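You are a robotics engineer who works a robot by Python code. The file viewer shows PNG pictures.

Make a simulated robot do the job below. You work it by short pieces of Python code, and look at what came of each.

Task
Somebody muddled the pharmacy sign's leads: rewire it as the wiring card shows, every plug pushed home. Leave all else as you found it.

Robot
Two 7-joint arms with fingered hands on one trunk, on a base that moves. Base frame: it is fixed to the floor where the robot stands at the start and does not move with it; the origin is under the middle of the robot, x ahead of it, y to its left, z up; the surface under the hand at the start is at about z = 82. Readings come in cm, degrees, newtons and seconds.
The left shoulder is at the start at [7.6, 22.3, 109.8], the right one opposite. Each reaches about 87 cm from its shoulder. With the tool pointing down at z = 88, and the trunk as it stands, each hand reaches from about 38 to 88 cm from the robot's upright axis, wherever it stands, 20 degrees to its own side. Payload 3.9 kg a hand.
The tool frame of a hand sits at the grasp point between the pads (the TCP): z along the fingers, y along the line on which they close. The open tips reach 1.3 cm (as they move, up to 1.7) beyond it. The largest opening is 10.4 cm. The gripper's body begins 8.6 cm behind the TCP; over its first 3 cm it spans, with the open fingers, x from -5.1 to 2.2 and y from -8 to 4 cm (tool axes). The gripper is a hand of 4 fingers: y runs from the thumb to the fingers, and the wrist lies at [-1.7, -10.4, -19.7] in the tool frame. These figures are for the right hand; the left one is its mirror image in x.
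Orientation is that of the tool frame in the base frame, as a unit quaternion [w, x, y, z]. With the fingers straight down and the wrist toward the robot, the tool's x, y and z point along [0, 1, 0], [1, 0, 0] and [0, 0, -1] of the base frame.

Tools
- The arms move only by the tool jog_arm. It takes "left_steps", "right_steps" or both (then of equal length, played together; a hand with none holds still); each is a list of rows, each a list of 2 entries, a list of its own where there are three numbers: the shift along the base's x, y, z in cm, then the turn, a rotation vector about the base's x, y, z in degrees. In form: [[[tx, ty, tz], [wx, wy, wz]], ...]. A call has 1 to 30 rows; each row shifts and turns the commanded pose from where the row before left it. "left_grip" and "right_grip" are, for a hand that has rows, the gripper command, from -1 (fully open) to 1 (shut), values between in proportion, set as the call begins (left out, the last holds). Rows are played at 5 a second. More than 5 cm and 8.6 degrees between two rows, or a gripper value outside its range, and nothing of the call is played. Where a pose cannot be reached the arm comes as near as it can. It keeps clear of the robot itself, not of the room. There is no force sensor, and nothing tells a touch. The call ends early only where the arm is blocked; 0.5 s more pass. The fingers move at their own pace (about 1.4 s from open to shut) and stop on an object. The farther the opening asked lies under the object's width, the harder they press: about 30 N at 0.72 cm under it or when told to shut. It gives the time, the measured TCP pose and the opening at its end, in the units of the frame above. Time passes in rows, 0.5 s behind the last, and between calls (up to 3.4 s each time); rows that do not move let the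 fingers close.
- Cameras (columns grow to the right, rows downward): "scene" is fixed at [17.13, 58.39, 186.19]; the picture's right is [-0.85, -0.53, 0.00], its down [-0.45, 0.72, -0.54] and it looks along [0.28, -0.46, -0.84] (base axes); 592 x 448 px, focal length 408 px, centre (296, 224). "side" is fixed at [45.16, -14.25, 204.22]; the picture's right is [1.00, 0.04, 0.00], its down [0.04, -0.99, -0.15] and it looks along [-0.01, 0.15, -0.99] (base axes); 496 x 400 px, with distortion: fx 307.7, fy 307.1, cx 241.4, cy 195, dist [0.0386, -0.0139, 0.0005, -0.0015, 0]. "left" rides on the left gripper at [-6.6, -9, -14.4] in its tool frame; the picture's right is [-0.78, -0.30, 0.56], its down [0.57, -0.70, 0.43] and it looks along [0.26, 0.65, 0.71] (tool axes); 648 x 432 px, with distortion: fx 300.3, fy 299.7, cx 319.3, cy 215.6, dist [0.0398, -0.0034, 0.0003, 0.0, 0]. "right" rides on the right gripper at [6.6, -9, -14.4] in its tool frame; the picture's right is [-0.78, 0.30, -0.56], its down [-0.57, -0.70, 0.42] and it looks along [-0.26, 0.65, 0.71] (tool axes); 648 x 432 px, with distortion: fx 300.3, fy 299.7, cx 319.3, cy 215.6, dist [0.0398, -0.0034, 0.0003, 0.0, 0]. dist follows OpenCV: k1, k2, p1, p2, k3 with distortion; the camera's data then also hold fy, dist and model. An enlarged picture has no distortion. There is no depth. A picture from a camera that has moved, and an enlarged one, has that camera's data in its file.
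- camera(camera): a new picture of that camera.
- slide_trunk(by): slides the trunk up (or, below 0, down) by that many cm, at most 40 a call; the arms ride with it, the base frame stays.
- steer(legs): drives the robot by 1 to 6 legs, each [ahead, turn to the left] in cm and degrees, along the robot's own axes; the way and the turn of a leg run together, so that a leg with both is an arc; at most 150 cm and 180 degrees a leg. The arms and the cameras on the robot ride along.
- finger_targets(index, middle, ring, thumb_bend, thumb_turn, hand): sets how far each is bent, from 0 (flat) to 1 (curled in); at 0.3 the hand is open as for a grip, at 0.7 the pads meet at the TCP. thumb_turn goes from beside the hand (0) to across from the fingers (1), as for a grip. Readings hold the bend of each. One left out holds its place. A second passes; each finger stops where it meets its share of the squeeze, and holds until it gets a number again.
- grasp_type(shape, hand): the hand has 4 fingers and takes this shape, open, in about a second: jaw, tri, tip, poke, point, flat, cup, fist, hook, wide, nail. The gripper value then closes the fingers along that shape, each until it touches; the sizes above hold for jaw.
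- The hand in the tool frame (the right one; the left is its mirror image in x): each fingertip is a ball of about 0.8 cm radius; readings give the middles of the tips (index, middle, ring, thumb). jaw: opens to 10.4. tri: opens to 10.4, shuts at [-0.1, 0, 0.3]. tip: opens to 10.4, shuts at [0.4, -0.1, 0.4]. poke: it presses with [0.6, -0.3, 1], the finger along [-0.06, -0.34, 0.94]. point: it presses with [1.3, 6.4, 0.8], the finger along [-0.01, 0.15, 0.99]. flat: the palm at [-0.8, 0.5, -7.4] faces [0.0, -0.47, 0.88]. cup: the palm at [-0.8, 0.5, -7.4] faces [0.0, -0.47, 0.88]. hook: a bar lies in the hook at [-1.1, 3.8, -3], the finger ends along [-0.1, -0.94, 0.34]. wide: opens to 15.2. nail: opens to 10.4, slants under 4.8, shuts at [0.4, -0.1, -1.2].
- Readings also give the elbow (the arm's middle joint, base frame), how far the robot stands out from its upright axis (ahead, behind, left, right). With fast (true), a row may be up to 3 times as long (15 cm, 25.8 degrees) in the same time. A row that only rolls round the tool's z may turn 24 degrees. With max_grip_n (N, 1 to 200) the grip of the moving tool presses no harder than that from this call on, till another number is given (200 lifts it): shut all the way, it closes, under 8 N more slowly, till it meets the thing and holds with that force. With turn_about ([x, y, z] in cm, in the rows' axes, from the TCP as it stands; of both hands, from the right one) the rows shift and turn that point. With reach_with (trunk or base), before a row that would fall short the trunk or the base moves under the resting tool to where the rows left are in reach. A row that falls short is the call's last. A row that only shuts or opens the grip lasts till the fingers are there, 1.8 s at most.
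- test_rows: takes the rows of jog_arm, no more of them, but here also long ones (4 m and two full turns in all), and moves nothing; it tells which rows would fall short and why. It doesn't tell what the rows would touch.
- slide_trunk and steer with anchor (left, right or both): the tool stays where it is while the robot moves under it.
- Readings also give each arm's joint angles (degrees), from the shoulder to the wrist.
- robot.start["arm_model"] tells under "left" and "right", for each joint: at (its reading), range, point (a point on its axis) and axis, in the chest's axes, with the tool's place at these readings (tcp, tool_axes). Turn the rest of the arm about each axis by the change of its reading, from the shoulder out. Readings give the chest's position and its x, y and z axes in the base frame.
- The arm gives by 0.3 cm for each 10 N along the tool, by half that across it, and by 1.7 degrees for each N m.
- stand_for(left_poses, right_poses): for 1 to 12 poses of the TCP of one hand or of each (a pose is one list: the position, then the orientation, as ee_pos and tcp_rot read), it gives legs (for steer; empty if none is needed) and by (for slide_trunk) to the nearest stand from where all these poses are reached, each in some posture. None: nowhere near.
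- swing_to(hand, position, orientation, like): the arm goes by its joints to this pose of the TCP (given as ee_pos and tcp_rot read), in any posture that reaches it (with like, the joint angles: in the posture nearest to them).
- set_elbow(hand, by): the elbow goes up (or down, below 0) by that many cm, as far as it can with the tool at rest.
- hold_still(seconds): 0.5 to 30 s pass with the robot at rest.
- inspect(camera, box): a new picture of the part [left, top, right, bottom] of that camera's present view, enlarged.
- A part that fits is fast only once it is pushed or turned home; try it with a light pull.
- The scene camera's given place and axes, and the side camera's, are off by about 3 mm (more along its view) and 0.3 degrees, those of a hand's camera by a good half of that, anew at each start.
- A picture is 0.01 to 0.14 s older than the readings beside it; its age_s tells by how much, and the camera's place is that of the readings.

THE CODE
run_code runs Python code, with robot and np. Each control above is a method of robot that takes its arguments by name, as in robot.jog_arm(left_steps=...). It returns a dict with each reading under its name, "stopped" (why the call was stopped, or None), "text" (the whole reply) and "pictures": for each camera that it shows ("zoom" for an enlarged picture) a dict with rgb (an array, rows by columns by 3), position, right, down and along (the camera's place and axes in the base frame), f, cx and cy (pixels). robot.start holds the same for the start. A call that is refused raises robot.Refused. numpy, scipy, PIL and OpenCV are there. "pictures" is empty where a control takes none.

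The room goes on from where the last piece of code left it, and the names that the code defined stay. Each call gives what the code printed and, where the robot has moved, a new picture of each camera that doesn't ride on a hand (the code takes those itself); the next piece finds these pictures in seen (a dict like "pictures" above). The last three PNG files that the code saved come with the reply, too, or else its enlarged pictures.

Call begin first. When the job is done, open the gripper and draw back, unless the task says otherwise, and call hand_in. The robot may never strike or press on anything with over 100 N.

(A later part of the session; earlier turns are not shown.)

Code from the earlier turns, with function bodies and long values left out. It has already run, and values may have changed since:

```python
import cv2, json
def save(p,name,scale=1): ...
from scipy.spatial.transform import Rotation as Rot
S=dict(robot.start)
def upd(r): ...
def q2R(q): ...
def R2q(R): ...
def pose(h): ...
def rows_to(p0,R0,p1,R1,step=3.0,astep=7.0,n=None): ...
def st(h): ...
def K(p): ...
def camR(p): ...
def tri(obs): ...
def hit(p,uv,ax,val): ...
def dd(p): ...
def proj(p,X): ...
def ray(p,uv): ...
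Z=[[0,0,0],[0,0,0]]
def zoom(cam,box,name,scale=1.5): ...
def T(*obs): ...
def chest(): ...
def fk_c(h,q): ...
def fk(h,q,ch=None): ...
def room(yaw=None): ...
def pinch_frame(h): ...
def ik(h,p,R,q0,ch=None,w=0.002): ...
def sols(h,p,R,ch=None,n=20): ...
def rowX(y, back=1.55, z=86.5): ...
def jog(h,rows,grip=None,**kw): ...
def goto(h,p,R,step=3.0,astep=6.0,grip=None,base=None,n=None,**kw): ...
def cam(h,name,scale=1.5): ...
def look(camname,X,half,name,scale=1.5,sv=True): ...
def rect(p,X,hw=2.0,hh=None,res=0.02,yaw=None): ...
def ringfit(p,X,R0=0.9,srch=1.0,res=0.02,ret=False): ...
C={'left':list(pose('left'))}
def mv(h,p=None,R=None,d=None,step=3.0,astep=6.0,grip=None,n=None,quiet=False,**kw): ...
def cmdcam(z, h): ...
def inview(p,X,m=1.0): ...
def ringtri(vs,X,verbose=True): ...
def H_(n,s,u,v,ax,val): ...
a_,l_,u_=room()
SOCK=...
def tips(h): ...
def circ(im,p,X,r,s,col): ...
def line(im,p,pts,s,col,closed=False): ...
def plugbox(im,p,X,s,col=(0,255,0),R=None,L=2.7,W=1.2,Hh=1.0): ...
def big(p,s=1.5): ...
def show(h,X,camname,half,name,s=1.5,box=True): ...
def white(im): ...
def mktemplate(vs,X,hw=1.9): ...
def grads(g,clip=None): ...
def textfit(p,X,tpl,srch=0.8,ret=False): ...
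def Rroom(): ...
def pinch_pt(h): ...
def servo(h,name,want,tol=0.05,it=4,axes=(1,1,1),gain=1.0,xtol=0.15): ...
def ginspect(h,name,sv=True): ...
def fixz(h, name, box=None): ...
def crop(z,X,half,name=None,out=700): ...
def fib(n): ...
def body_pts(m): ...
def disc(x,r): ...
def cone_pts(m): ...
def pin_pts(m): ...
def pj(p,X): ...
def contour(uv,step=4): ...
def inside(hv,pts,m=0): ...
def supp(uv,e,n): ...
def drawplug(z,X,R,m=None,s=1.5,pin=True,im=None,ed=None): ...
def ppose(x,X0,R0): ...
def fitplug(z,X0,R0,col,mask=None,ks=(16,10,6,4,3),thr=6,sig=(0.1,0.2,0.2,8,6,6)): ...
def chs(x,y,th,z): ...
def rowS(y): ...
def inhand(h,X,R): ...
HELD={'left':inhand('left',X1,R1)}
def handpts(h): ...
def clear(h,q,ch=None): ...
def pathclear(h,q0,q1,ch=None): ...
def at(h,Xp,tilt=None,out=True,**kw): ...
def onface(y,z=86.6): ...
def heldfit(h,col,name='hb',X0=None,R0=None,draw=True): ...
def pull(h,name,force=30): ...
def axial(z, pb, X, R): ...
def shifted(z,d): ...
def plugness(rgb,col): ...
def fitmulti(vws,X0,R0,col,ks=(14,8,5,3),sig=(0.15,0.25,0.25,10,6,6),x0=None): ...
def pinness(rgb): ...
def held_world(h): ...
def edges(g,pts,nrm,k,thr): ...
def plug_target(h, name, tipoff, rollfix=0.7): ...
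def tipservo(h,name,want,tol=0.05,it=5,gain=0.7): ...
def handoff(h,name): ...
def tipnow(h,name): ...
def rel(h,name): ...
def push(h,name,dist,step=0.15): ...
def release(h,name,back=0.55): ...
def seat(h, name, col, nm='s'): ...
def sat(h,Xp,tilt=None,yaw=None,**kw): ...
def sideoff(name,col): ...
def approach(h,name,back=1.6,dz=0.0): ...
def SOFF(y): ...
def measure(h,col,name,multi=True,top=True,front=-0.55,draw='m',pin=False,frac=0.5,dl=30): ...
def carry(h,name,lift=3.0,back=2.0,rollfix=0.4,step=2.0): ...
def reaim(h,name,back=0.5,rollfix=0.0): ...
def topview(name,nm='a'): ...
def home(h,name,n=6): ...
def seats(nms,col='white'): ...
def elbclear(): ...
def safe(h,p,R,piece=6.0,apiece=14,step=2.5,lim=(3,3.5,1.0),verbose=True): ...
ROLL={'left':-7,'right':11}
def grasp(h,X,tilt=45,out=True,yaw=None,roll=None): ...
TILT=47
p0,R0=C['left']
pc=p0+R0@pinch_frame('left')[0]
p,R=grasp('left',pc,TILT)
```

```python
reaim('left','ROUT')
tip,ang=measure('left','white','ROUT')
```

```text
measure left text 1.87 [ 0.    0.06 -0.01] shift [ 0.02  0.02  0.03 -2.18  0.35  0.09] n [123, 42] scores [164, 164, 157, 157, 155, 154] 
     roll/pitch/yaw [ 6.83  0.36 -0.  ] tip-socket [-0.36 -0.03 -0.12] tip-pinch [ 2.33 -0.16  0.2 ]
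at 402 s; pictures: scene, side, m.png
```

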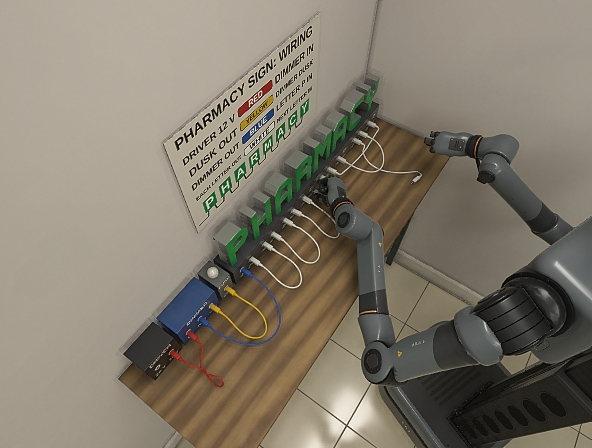

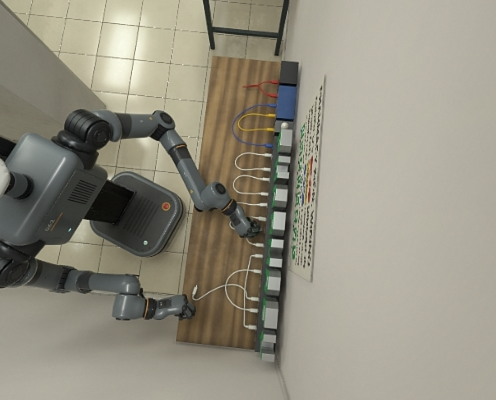

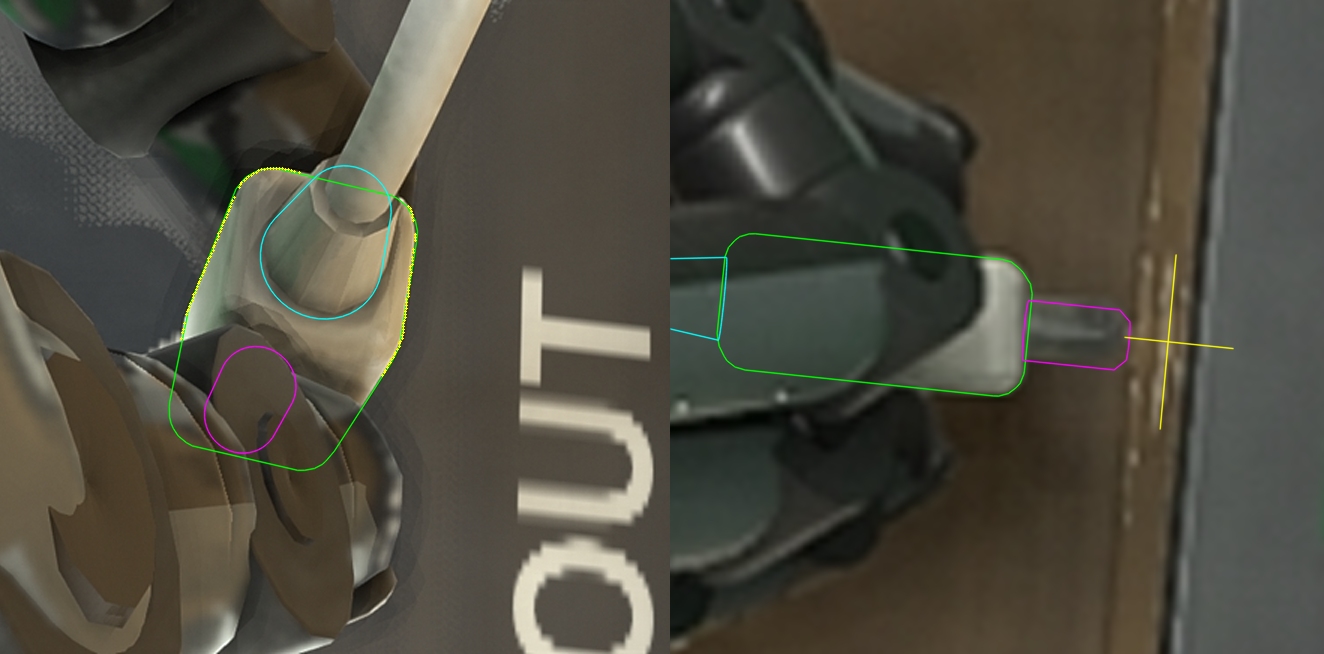

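```python
def enter(h,name,tip):
    mv(h,d=Rroom()@np.array([max(0,-tip[0]-0.25),-0.6*tip[1],-0.6*tip[2]]),quiet=True,step=0.15)
    push(h,name,0.55)
    t,ang=measure(h,'white',name)
    ok=t[0]>0.08 and abs(t[1:]).max()<0.17 and abs(ang[1:]).max()<5
    print('  entered',ok);return ok
if enter('left','ROUT',tip): home('left','ROUT')
```

```text
push 0.55 tip [ 0.07  0.02 -0.1 ] 1.68 lag [-0.09 -0.11 -0.02] w 0.46 [-0.75, 1.03, 0.41] [0.36, -0.98, 0.36]
  measure left text 1.75 [ 0.    0.07 -0.03] shift [ 0.06  0.01  0.09  1.1   0.3  -0.25] n [128, 43] scores [169, 169, 166, 165, 164, 161] 
     roll/pitch/yaw [ 7.9   0.53 -0.38] tip-socket [ 0.12  0.01 -0.03] tip-pinch [ 2.39 -0.17  0.28]
  entered True
  push 0.35 tip [0.27 0.1  0.15] 1.53 lag [-0.29  0.06  0.14] w 0.27 [-0.7, 0.69, 0.36] [0.66, -0.88, 0.29]
  push 0.35 tip [0.53 0.03 0.22] 1.37 lag [-0.38 -0.08  0.19] w 0.32 [-0.7, 0.69, 0.36] [0.32, -1.18, 0.17]
  push 0.35 tip [ 0.92 -0.12  0.31] 1.27 lag [-0.34 -0.21  0.23] w 0.32 [-0.7, 0.69, 0.36] [0.32, -1.18, 0.17]
  push 0.35 tip [ 1.16 -0.15  0.06] 1.35 lag [-0.45 -0.28  0.07] w 0.31 [-0.7, 0.69, 0.36] [0.24, -1.2, 0.27]
at 409 s; pictures: scene, side, m.png, a.png
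```

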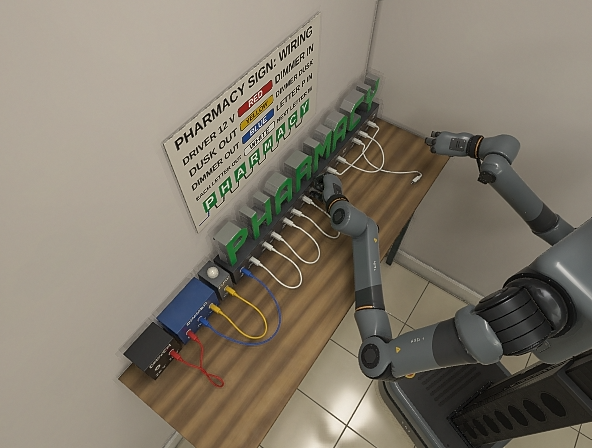

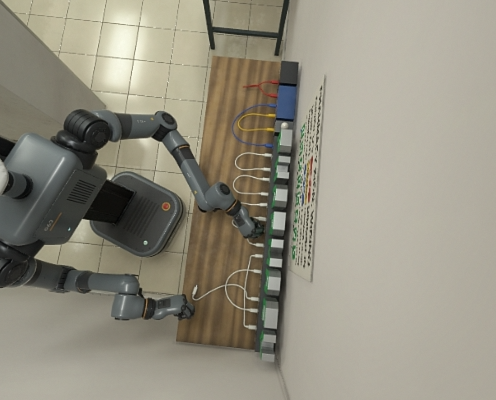

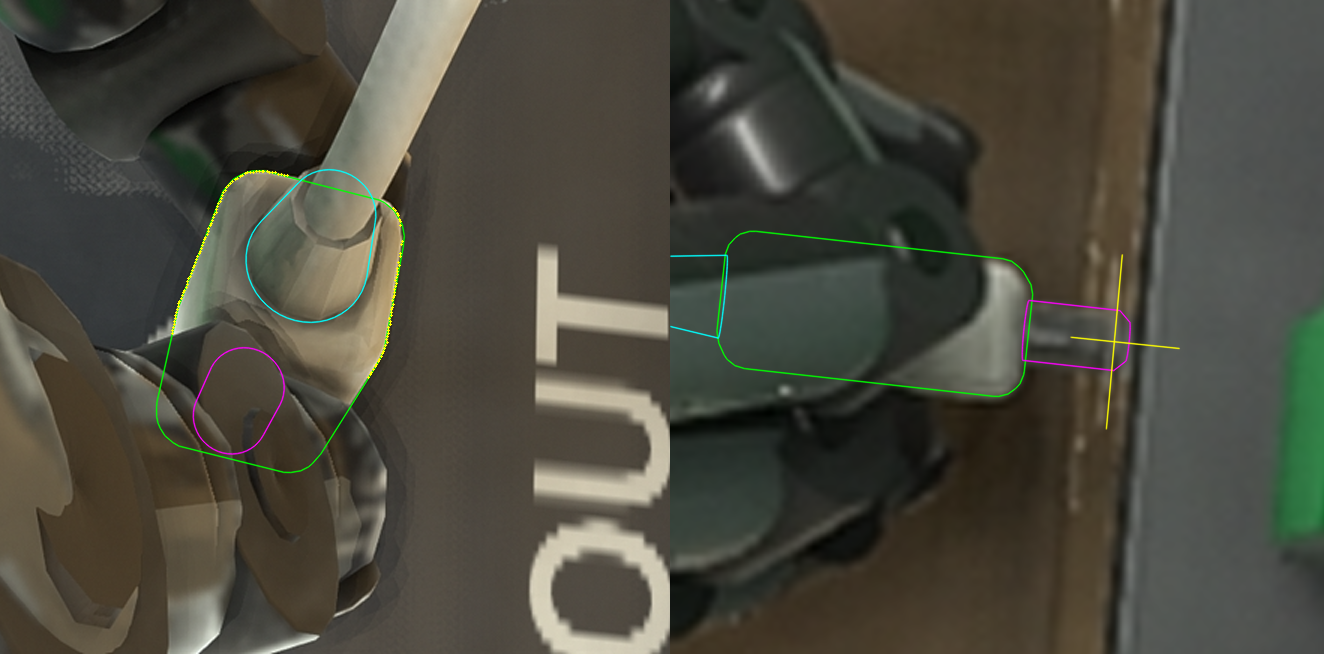

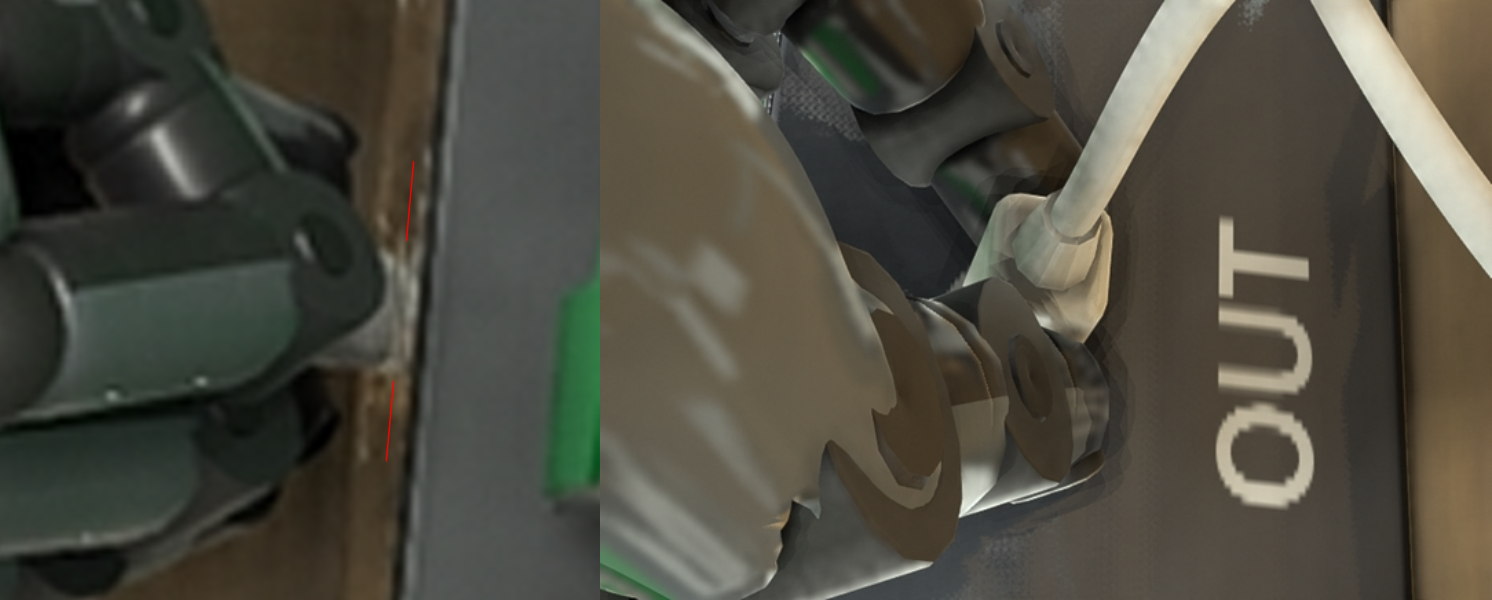

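```python
def release(h,name,back=None):
    lag=(pose(h)[0]-C[h][0])@a_
    mv(h,d=a_*min(0,lag+0.2),step=0.3,quiet=True)
    r=upd(robot.jog_arm(**{h+'_steps':[Z],h+'_grip':0.58}));r=upd(robot.jog_arm(**{h+'_steps':[Z,Z]}))
    print('  open',S[h+'_width']);HELD[h]=None
    mv(h,d=u_*3.5-a_*0.5,step=0.8)
push('left','ROUT',0.3)
release('left','ROUT')
sat('left',[49,-15,94]);sat('left',[48.5,-37,93])
save(seats(['A1OUT','RIN','ROUT','MIN']),'s.png')
z=look('side',[42,-15,85],20,'c',1.5)
approach('left','COUT',back=1.5)
show('left',SOCK['COUT'],'left',4,'a')
```

```text
push 0.3 tip [ 1.14 -0.31  0.07] 1.29 lag [-0.77 -0.36  0.04] w 0.4 [-0.71, 0.55, 0.38] [0.47, -1.29, 0.21]
  open 2.06
 mv left at [52.43 -9.18 90.31] err [ 0.21 -0.02 -0.04] ang [-0.11  0.02 -0.14] elb [14.93, 28.51, 94.07] j [ 16.  41. -28. 107.   4. -36.  -4.] w 2.26
 safe left [ 49.11 -14.82  94.61] elb [18.07, 27.29, 96.32] j [ 24.  42. -33. 112.  12. -42.  -6.] clear [ 9.71 34.63  4.33]
 safe left [ 48.86 -37.07  93.6 ] elb [19.91, 6.98, 98.33] j [ 49.  11. -44.  71.  -4. -40.   4.] clear [ 8.67 12.4   3.17]
A1OUT axial 0.05 lateral -0.12 roll 6 yaw 0.0
RIN axial -0.03 lateral 0.09 roll -12 yaw -1.1
ROUT axial 0.04 lateral 0.06 roll -1 yaw -0.6
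MIN axial 0.02 lateral -0.00 roll -0 yaw 0.1
 safe left [ 50.23 -38.81  89.58] elb [19.6, 5.01, 98.89] j [ 52.   8. -48.  58.  -8. -31.  11.] clear [ 7.13 10.75  1.63]
  hover [-1.8   0.    2.46] 0.33
  servo COUT rel [-1.44 -0.17  0.25] score 1.62
  servo COUT rel [-1.42  0.07  0.07] score 1.74
at 424 s; pictures: scene, side, s.png, c.png, a.png
```

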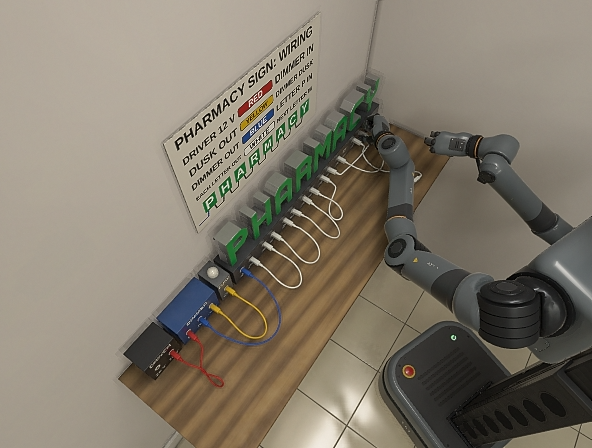

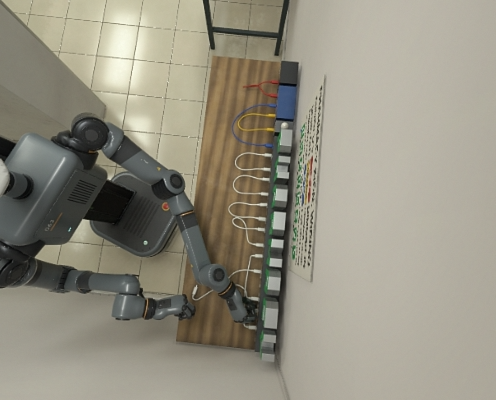

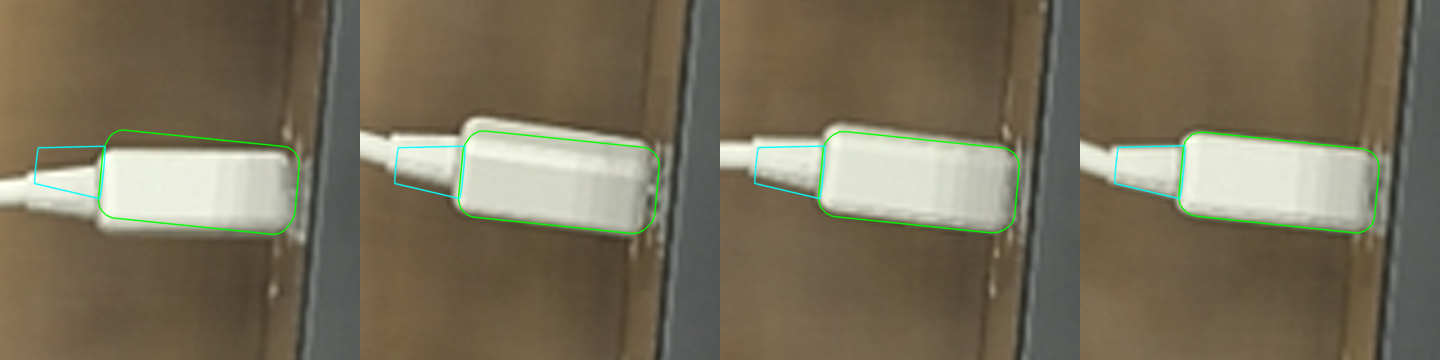

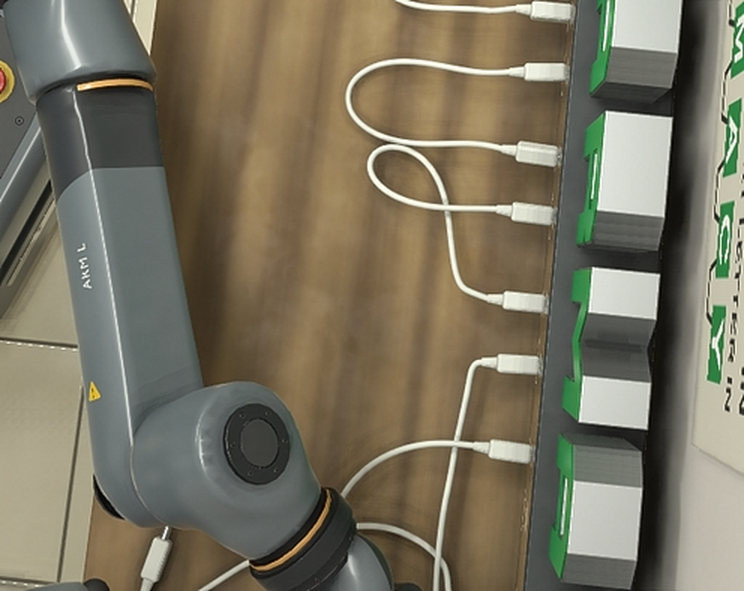

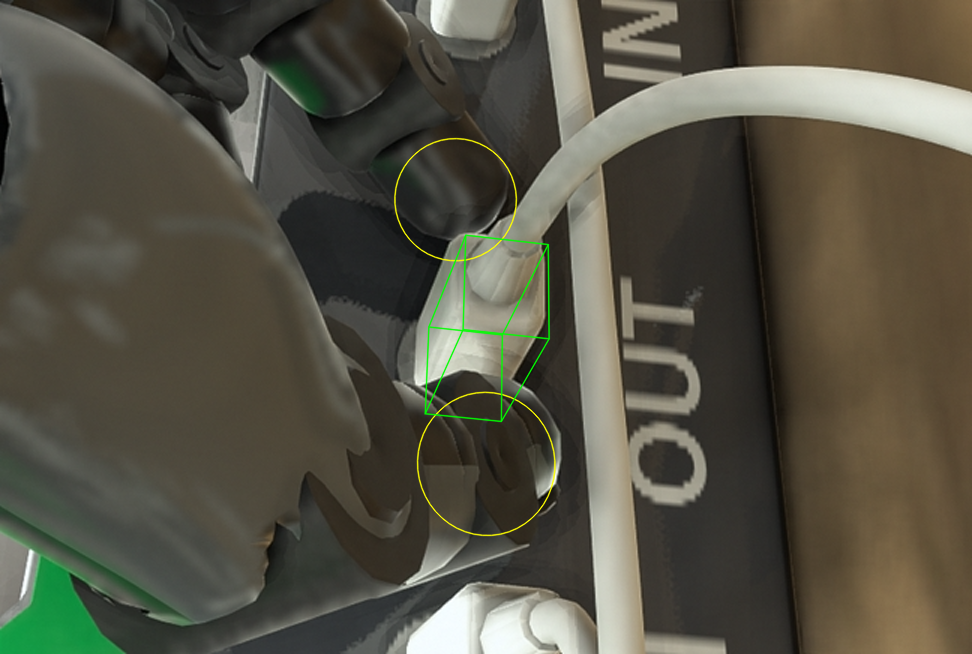

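```python
def nominal(h):
    # usual seat of a plug in the pinch
    R0=Rot.from_rotvec(a_*np.radians(4 if h=='left' else -4)).as_matrix()@Rroom()
    HELD[h]=inhand(h,pinch_pt(h)+a_*1.45-l_*(0.15 if h=='left' else 0)+u_*0.05,R0)
pull('left','COUT');nominal('left')
carry('left','A2OUT',lift=3.5,back=2.5,rollfix=0.0)
measure('left','white','A2OUT',draw='m0')
z=look('side',[42,-29,85],20,'b',1.5)
```

```text
closed 0.28 [-0.62, 0.74, 0.41] [0.42, -1.18, 0.25] (array([-1.32,  0.05, -0.2 ]), 2.15)
 mv left at [ 48.19 -38.65  86.96] err [ 0.15 -0.17  0.04] ang [ 0.14 -0.17  0.03] elb [18.35, 5.51, 97.05] j [ 48.   7. -48.  59. -14. -31.  14.] w 0.28
  out (array([-3.84,  0.04, -0.13]), 1.83) 0.28
 safe left [ 49.43 -28.7   87.02] elb [19.32, 15.09, 95.26] j [ 37.  24. -47.  81.  -7. -33.  10.] clear [ 8.62 20.82  2.93]
  measure left text 2.13 [0.   0.08 0.01] shift [-0.07  0.04  0.02 -3.23  2.21 -3.17] n [142, 32] scores [167, 167, 167, 167, 166, 163] 
     roll/pitch/yaw [ 0.74  2.24 -3.38] tip-socket [-0.92 -0.02 -0.11] tip-pinch [ 2.27 -0.26 -0.03]
at 433 s; pictures: scene, side, m0.png, b.png
```

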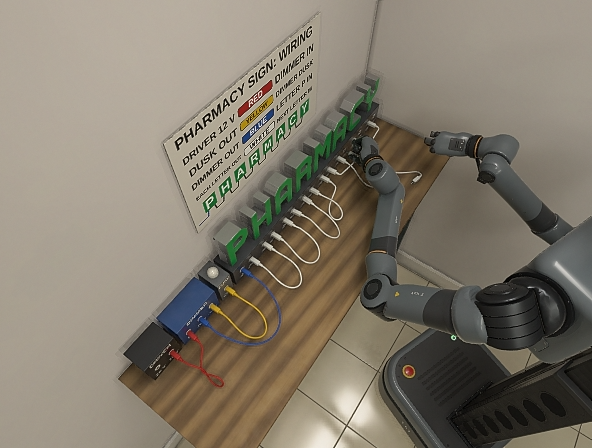

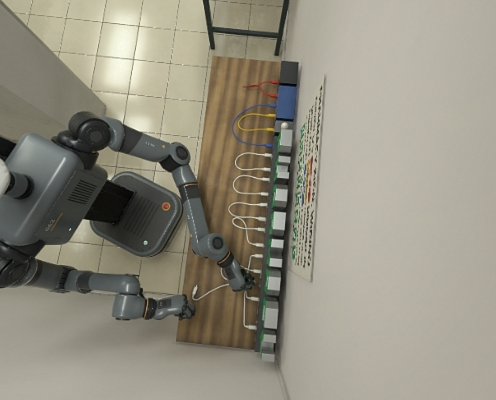

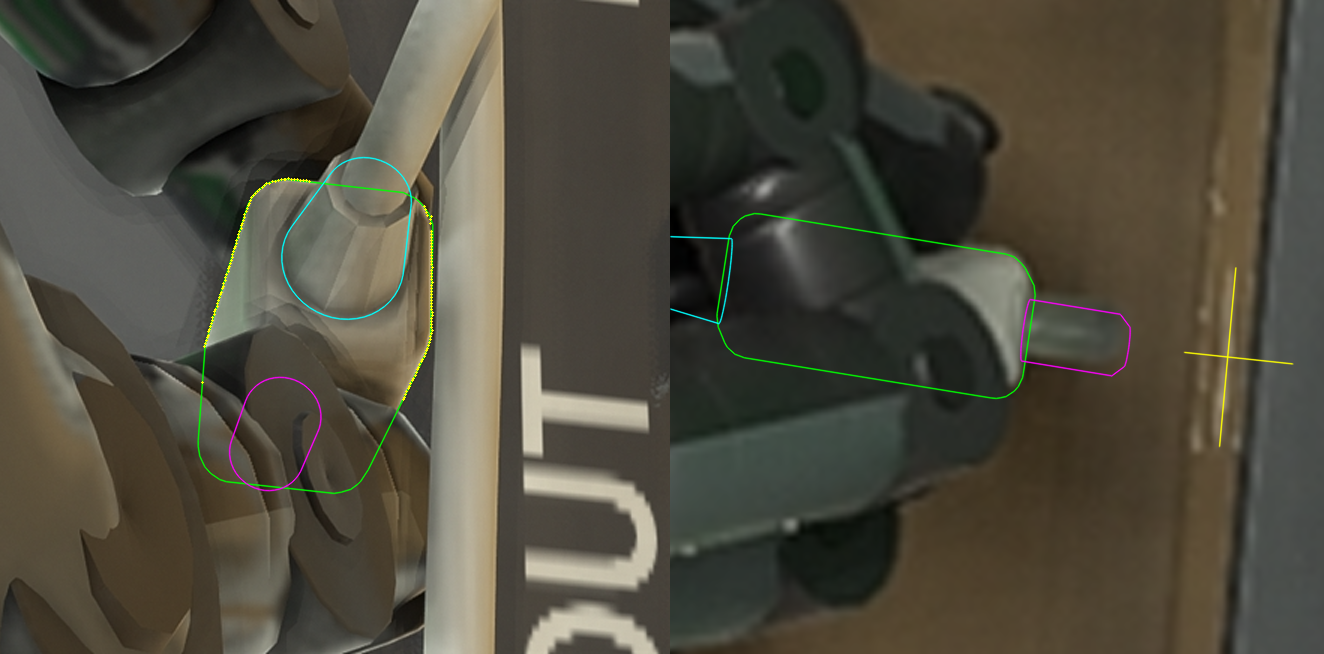

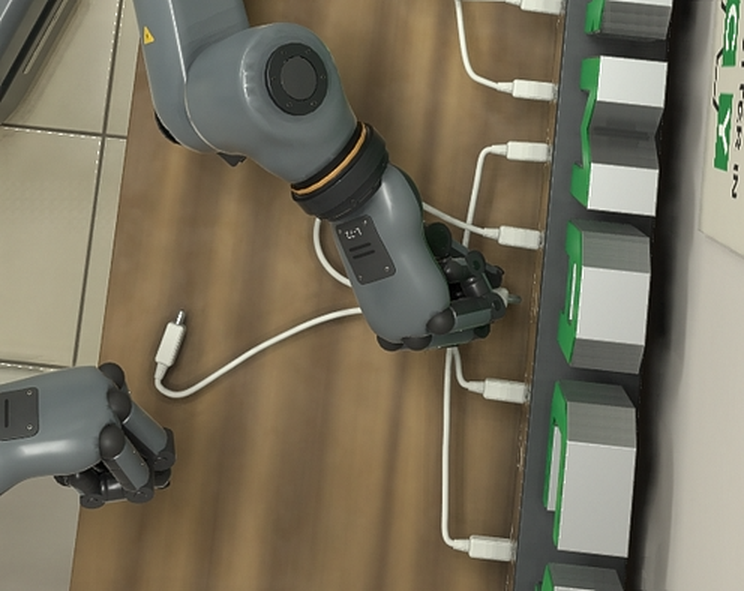

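```python
reaim('left','A2OUT')
tip,ang=measure('left','white','A2OUT',draw='m0')
assert abs(tip[1:]).max()<0.3 and abs(ang[1:]).max()<3
if enter('left','A2OUT',tip): home('left','A2OUT')
```

```text
measure left text 2.21 [ 0.    0.08 -0.04] shift [-0.24 -0.12  0.22  1.47 -0.11 -0.29] n [134, 41] scores [171, 162, 157, 142, 69, 68] 
     roll/pitch/yaw [ 2.2  -0.14 -0.4 ] tip-socket [-0.46 -0.09  0.09] tip-pinch [ 2.05 -0.27  0.29]
  push 0.55 tip [ 0.09 -0.1   0.35] 2.11 lag [ 0.13 -0.03  0.08] w 0.27 [-0.62, 0.74, 0.41] [-0.07, -1.19, 0.29]
  measure left text 2.06 [0.01 0.11 0.06] shift [ 0.05  0.02 -0.26 -0.19  1.84  0.68] n [117, 37] scores [152, 151, 142, 120, 109, 98] 
     roll/pitch/yaw [2.15 1.72 0.22] tip-socket [ 0.14 -0.05  0.02] tip-pinch [ 2.09 -0.22 -0.05]
  entered True
  push 0.35 tip [ 0.39 -0.23 -0.03] 2.15 lag [ 0.02 -0.18  0.06] w 0.27 [-0.62, 0.74, 0.41] [-0.07, -1.19, 0.29]
  push 0.35 tip [ 0.6  -0.15  0.07] 2.18 lag [-0.11 -0.19  0.15] w 0.32 [-0.62, 0.74, 0.41] [-0.07, -1.3, 0.32]
  push 0.35 tip [ 0.64 -0.48  0.07] 2.2 lag [-0.42 -0.33  0.12] w 0.34 [-0.62, 0.74, 0.41] [-0.15, -1.41, 0.32]
  push 0.35 tip [ 0.94 -0.27 -0.17] 1.62 lag [-0.47 -0.16 -0.07] w 0.34 [-0.72, 0.77, 0.29] [0.31, -1.17, 0.22]
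  push 0.35 tip [ 1.04 -0.28 -0.22] 1.79 lag [-0.72 -0.32 -0.12] w 0.36 [-0.73, 0.65, 0.33] [0.31, -1.17, 0.22]
at 439 s; pictures: scene, side, m0.png, m.png, a.png
```

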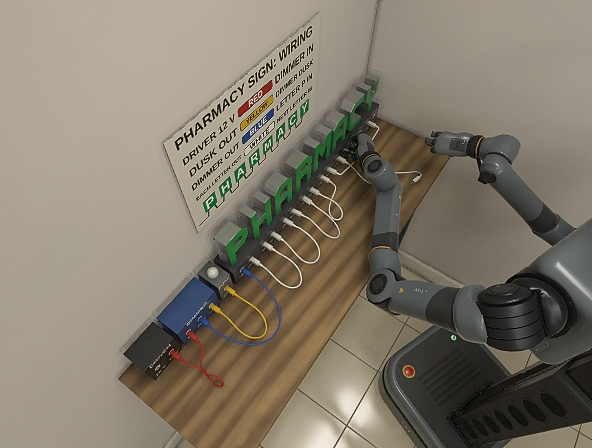

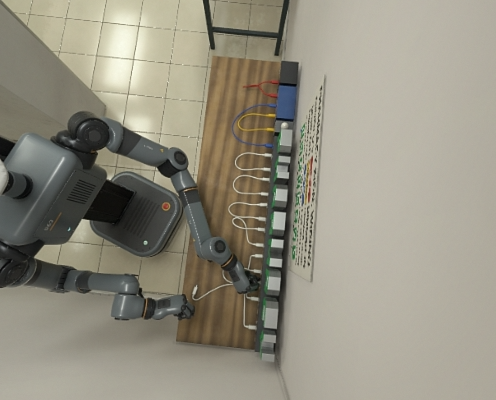

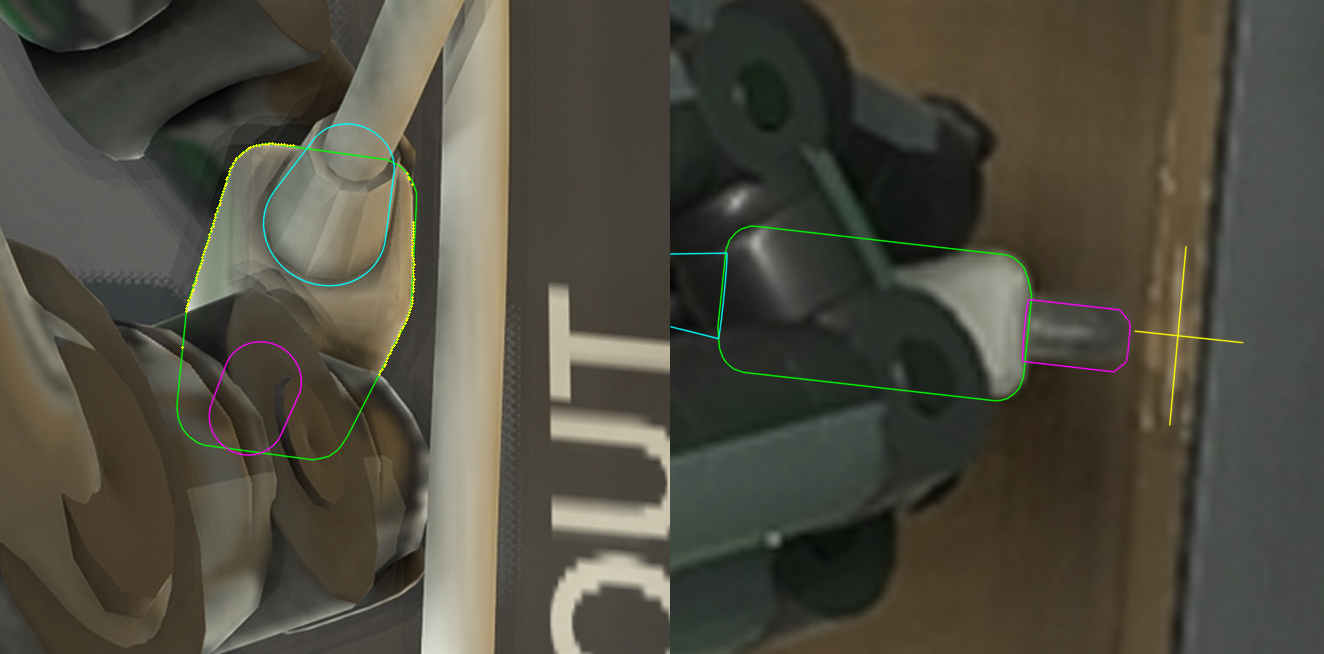

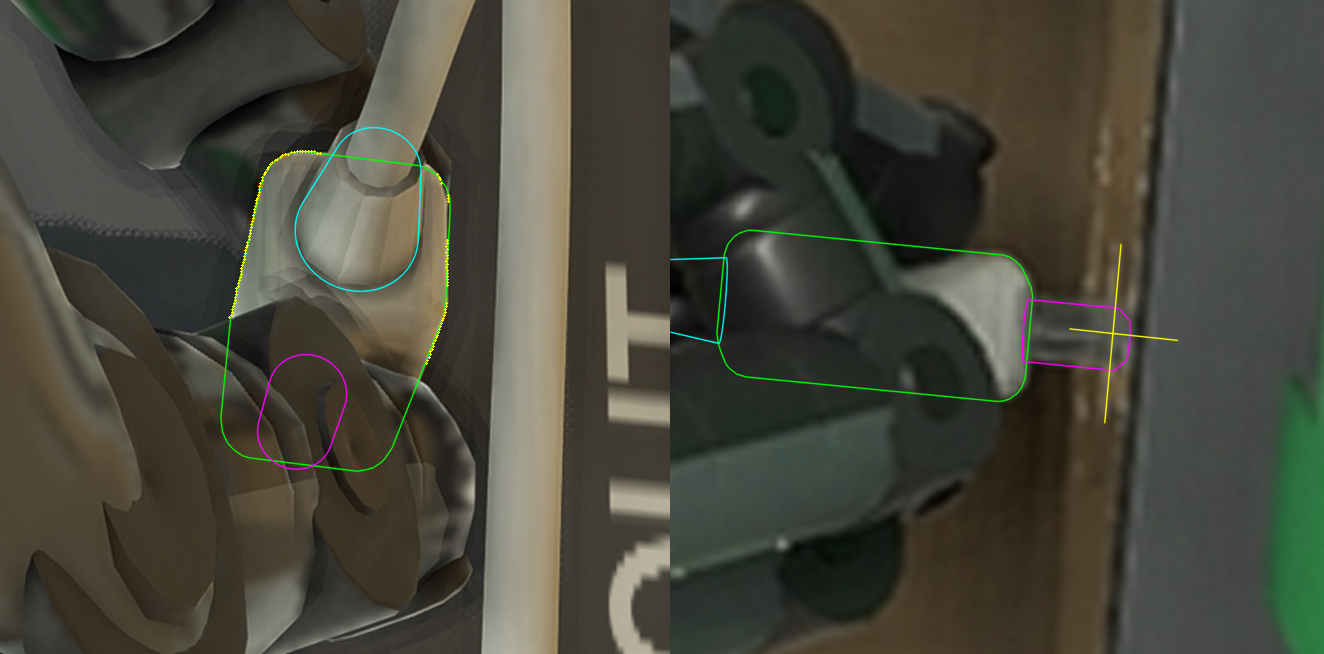

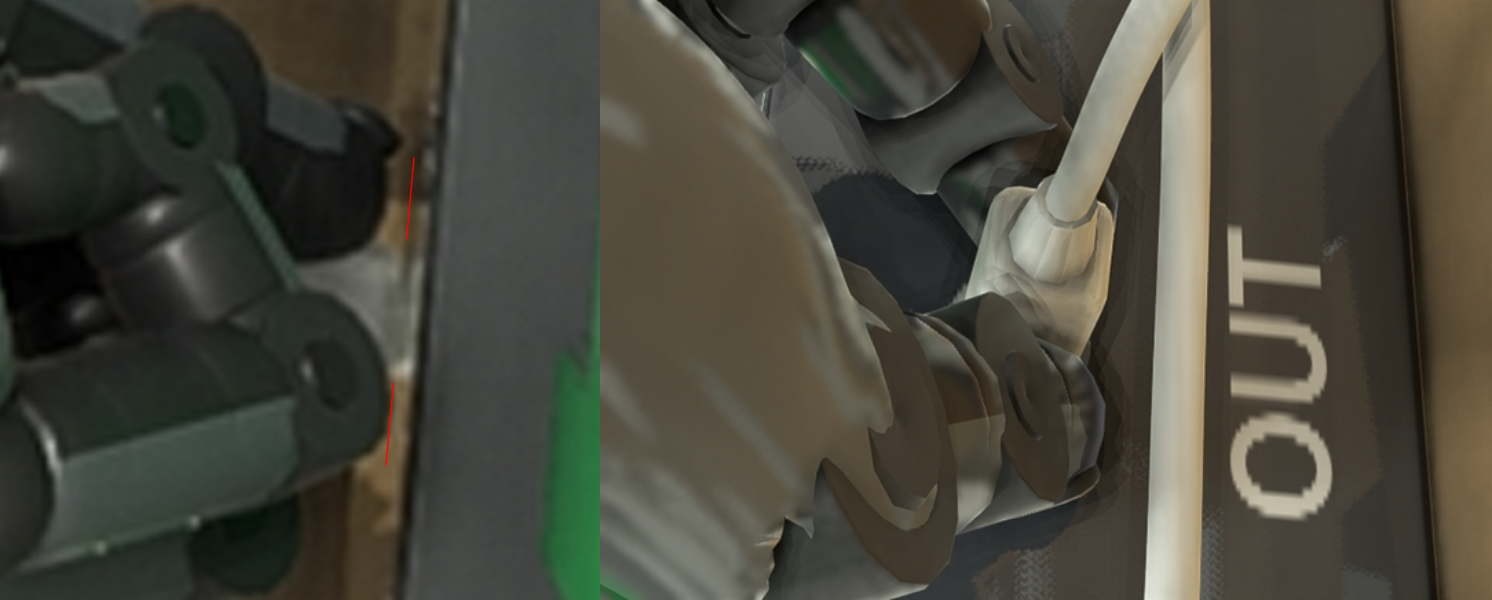

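```python
release('left','A2OUT')
sat('left',[48,-20,95]);sat('left',[48,-8,96])
z=look('side',[40,-29,85],20,'b',1.8)
approach('left','MOUT',back=1.7)
show('left',SOCK['MOUT'],'left',4,'a')
```

```text
open 2.1
 mv left at [ 51.54 -29.01  90.67] err [ 0.29 -0.14  0.14] ang [-0.01  0.19 -0.35] elb [20.13, 13.95, 96.31] j [ 40.  22. -45.  80.  -8. -37.   9.] w 2.37
 safe left [ 48.37 -20.08  95.55] elb [20.78, 24.1, 98.48] j [ 33.  42. -42. 107.   7. -43.   5.] clear [10.33 29.3   5.22]
 safe left [48.45 -8.06 96.75] elb [16.93, 35.13, 102.51] j [ 18.  62. -31. 121.  16. -34.   4.] clear [10.82 41.43  6.12]
 safe left [ 51.66 -19.24  89.46] elb [19.45, 23.66, 96.25] j [ 30.  38. -42.  96.   4. -33.   2.] clear [ 7.09 30.47  1.59]
  hover [-1.53  0.    2.3 ] 2.02
  servo MOUT rel [-1.8   0.01  0.01] score 2.31
at 454 s; pictures: scene, side, b.png, a.png
```

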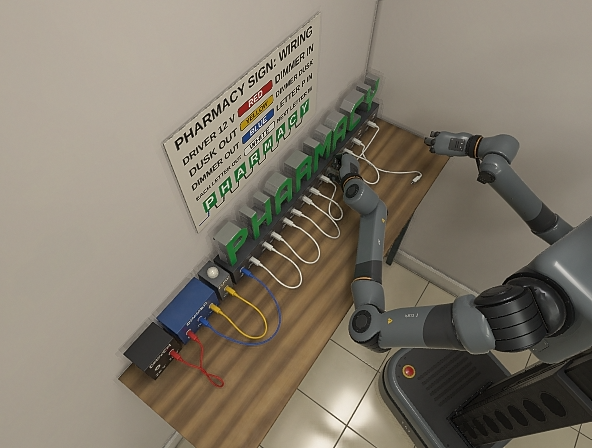

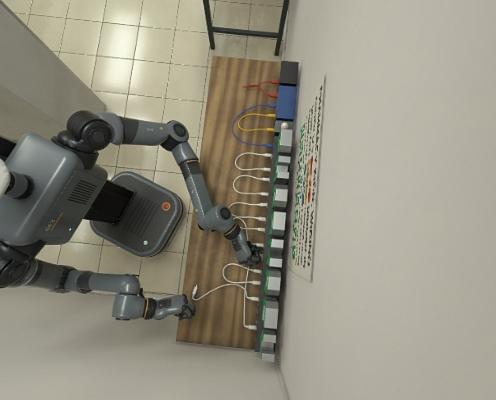

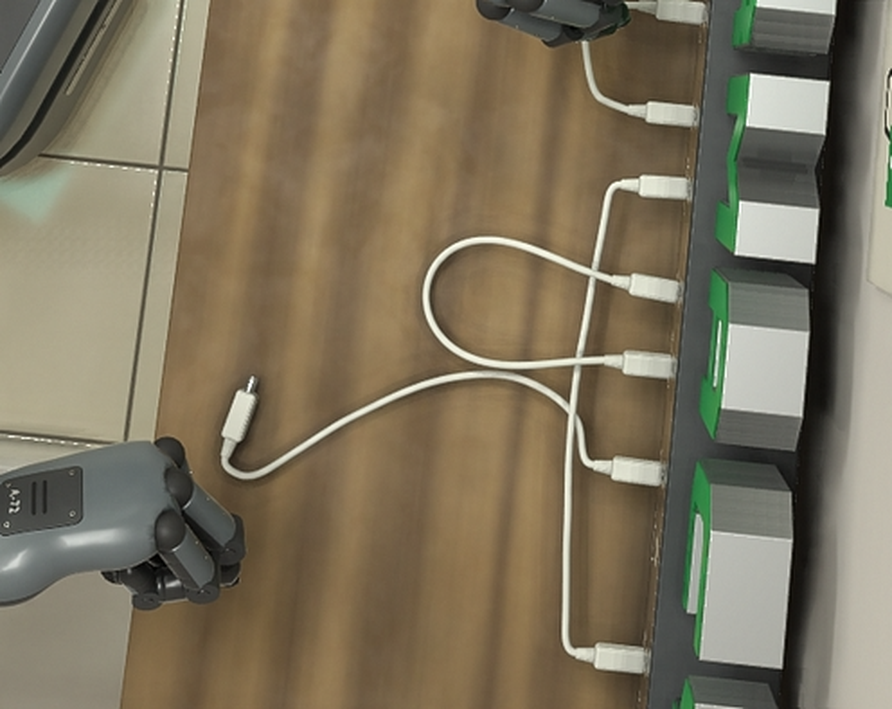

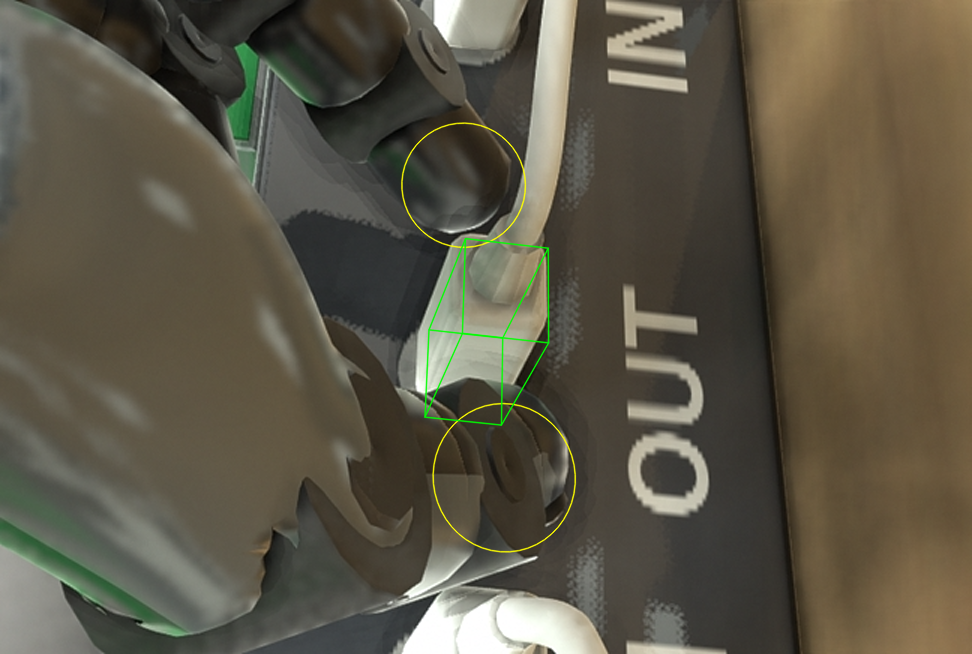

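```python
mv('left',d=a_*0.1,quiet=True)
pull('left','MOUT');nominal('left')
ims=[]
for Xp,yw in [([45,-20.3,87.3],0),([41,-22,87.3],6),([38.3,-26,87.3],10)]:
    sat('left',Xp,yaw=yw,step=1.2);print(S['left_width'])
    ims.append(look('side',[42,-31,85],14,'t',sv=False)['rgb'])
ims.append(cv2.resize(look('left',pinch_pt('left'),3,'t',sv=False)['rgb'],ims[0].shape[1::-1]))
save(np.vstack([np.hstack(ims[:2]),np.hstack(ims[2:])]),'a.png',1.3)
```

```text
closed 0.44 [-0.71, 0.79, 0.38] [0.44, -1.02, 0.21] (array([-1.86,  0.06,  0.05]), 2.36)
 mv left at [ 48.94 -19.13  87.49] err [ 0.31 -0.14  0.24] ang [ 0.02 -0.08 -0.03] elb [16.98, 23.7, 94.65] j [ 25.  36. -41.  99.  -2. -33.   4.] w 0.38
  out (array([-4.25, -0.02,  0.44]), 2.7) 0.38
 safe left [ 45.39 -20.22  88.1 ] elb [15.37, 22.79, 92.43] j [ 22.  31. -41. 103. -10. -41.   6.] clear [13.15 28.8   3.82]
0.43
 safe left [ 41.29 -21.92  88.06] elb [12.73, 19.93, 90.45] j [ 20.  24. -44. 105. -22. -50.  12.] clear [16.89 26.44  3.99]
0.32
 safe left [ 38.71 -26.02  87.98] elb [11.72, 15.19, 89.78] j [ 22.  14. -47.  99. -30. -57.  16.] clear [19.17 21.55  3.86]
0.53
at 464 s; pictures: scene, side, a.png
```

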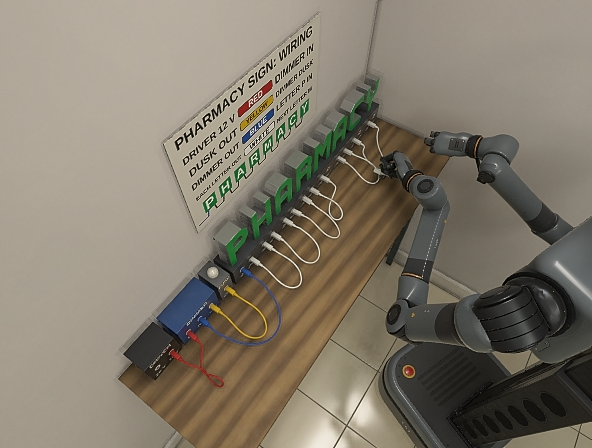

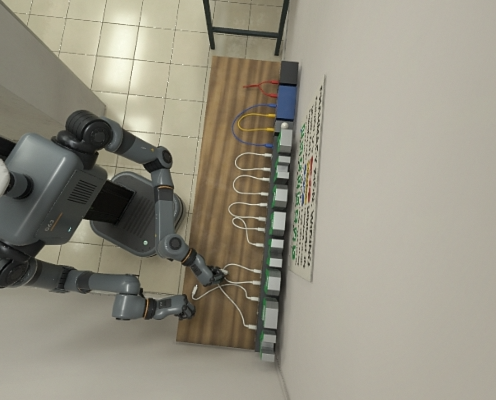

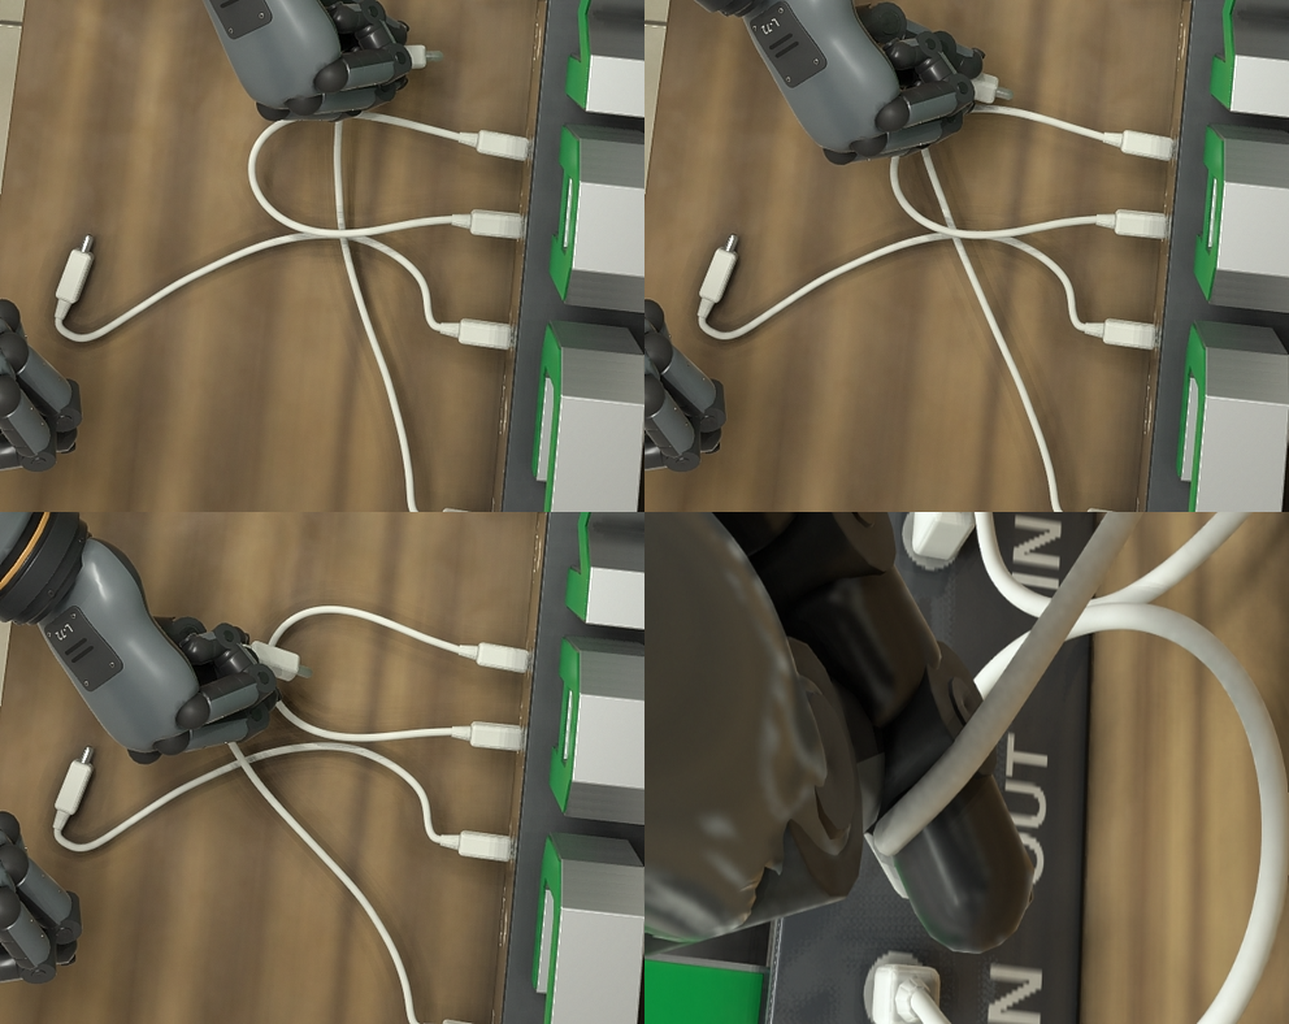

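```python
print(S['left_fingertips'],S['left_bend'],S['left_width']);print(tips('left'))
z=look('side',pinch_pt('left'),1,'t',sv=False);save(crop(z,pinch_pt('left'),5,out=700),'a.png')
z=look('scene',pinch_pt('left'),1,'t',sv=False);save(crop(z,pinch_pt('left'),6,out=700),'b.png')
cam('right','c')
```

```text
[[-0.55, -2.16, -1.09], [1.1, 0.11, -5.58], [2.93, -0.4, -6.42], [0.17, 1.35, -0.76]] [0.8, 0.99, 1.0, 0.88, 1.0] 0.53
[[ 36.87 -24.39  87.65]
 [ 35.27 -25.78  92.5 ]
 [ 35.55 -24.52  94.12]
 [ 38.69 -27.16  89.04]]
at 464 s; pictures: a.png, b.png, c.png
```

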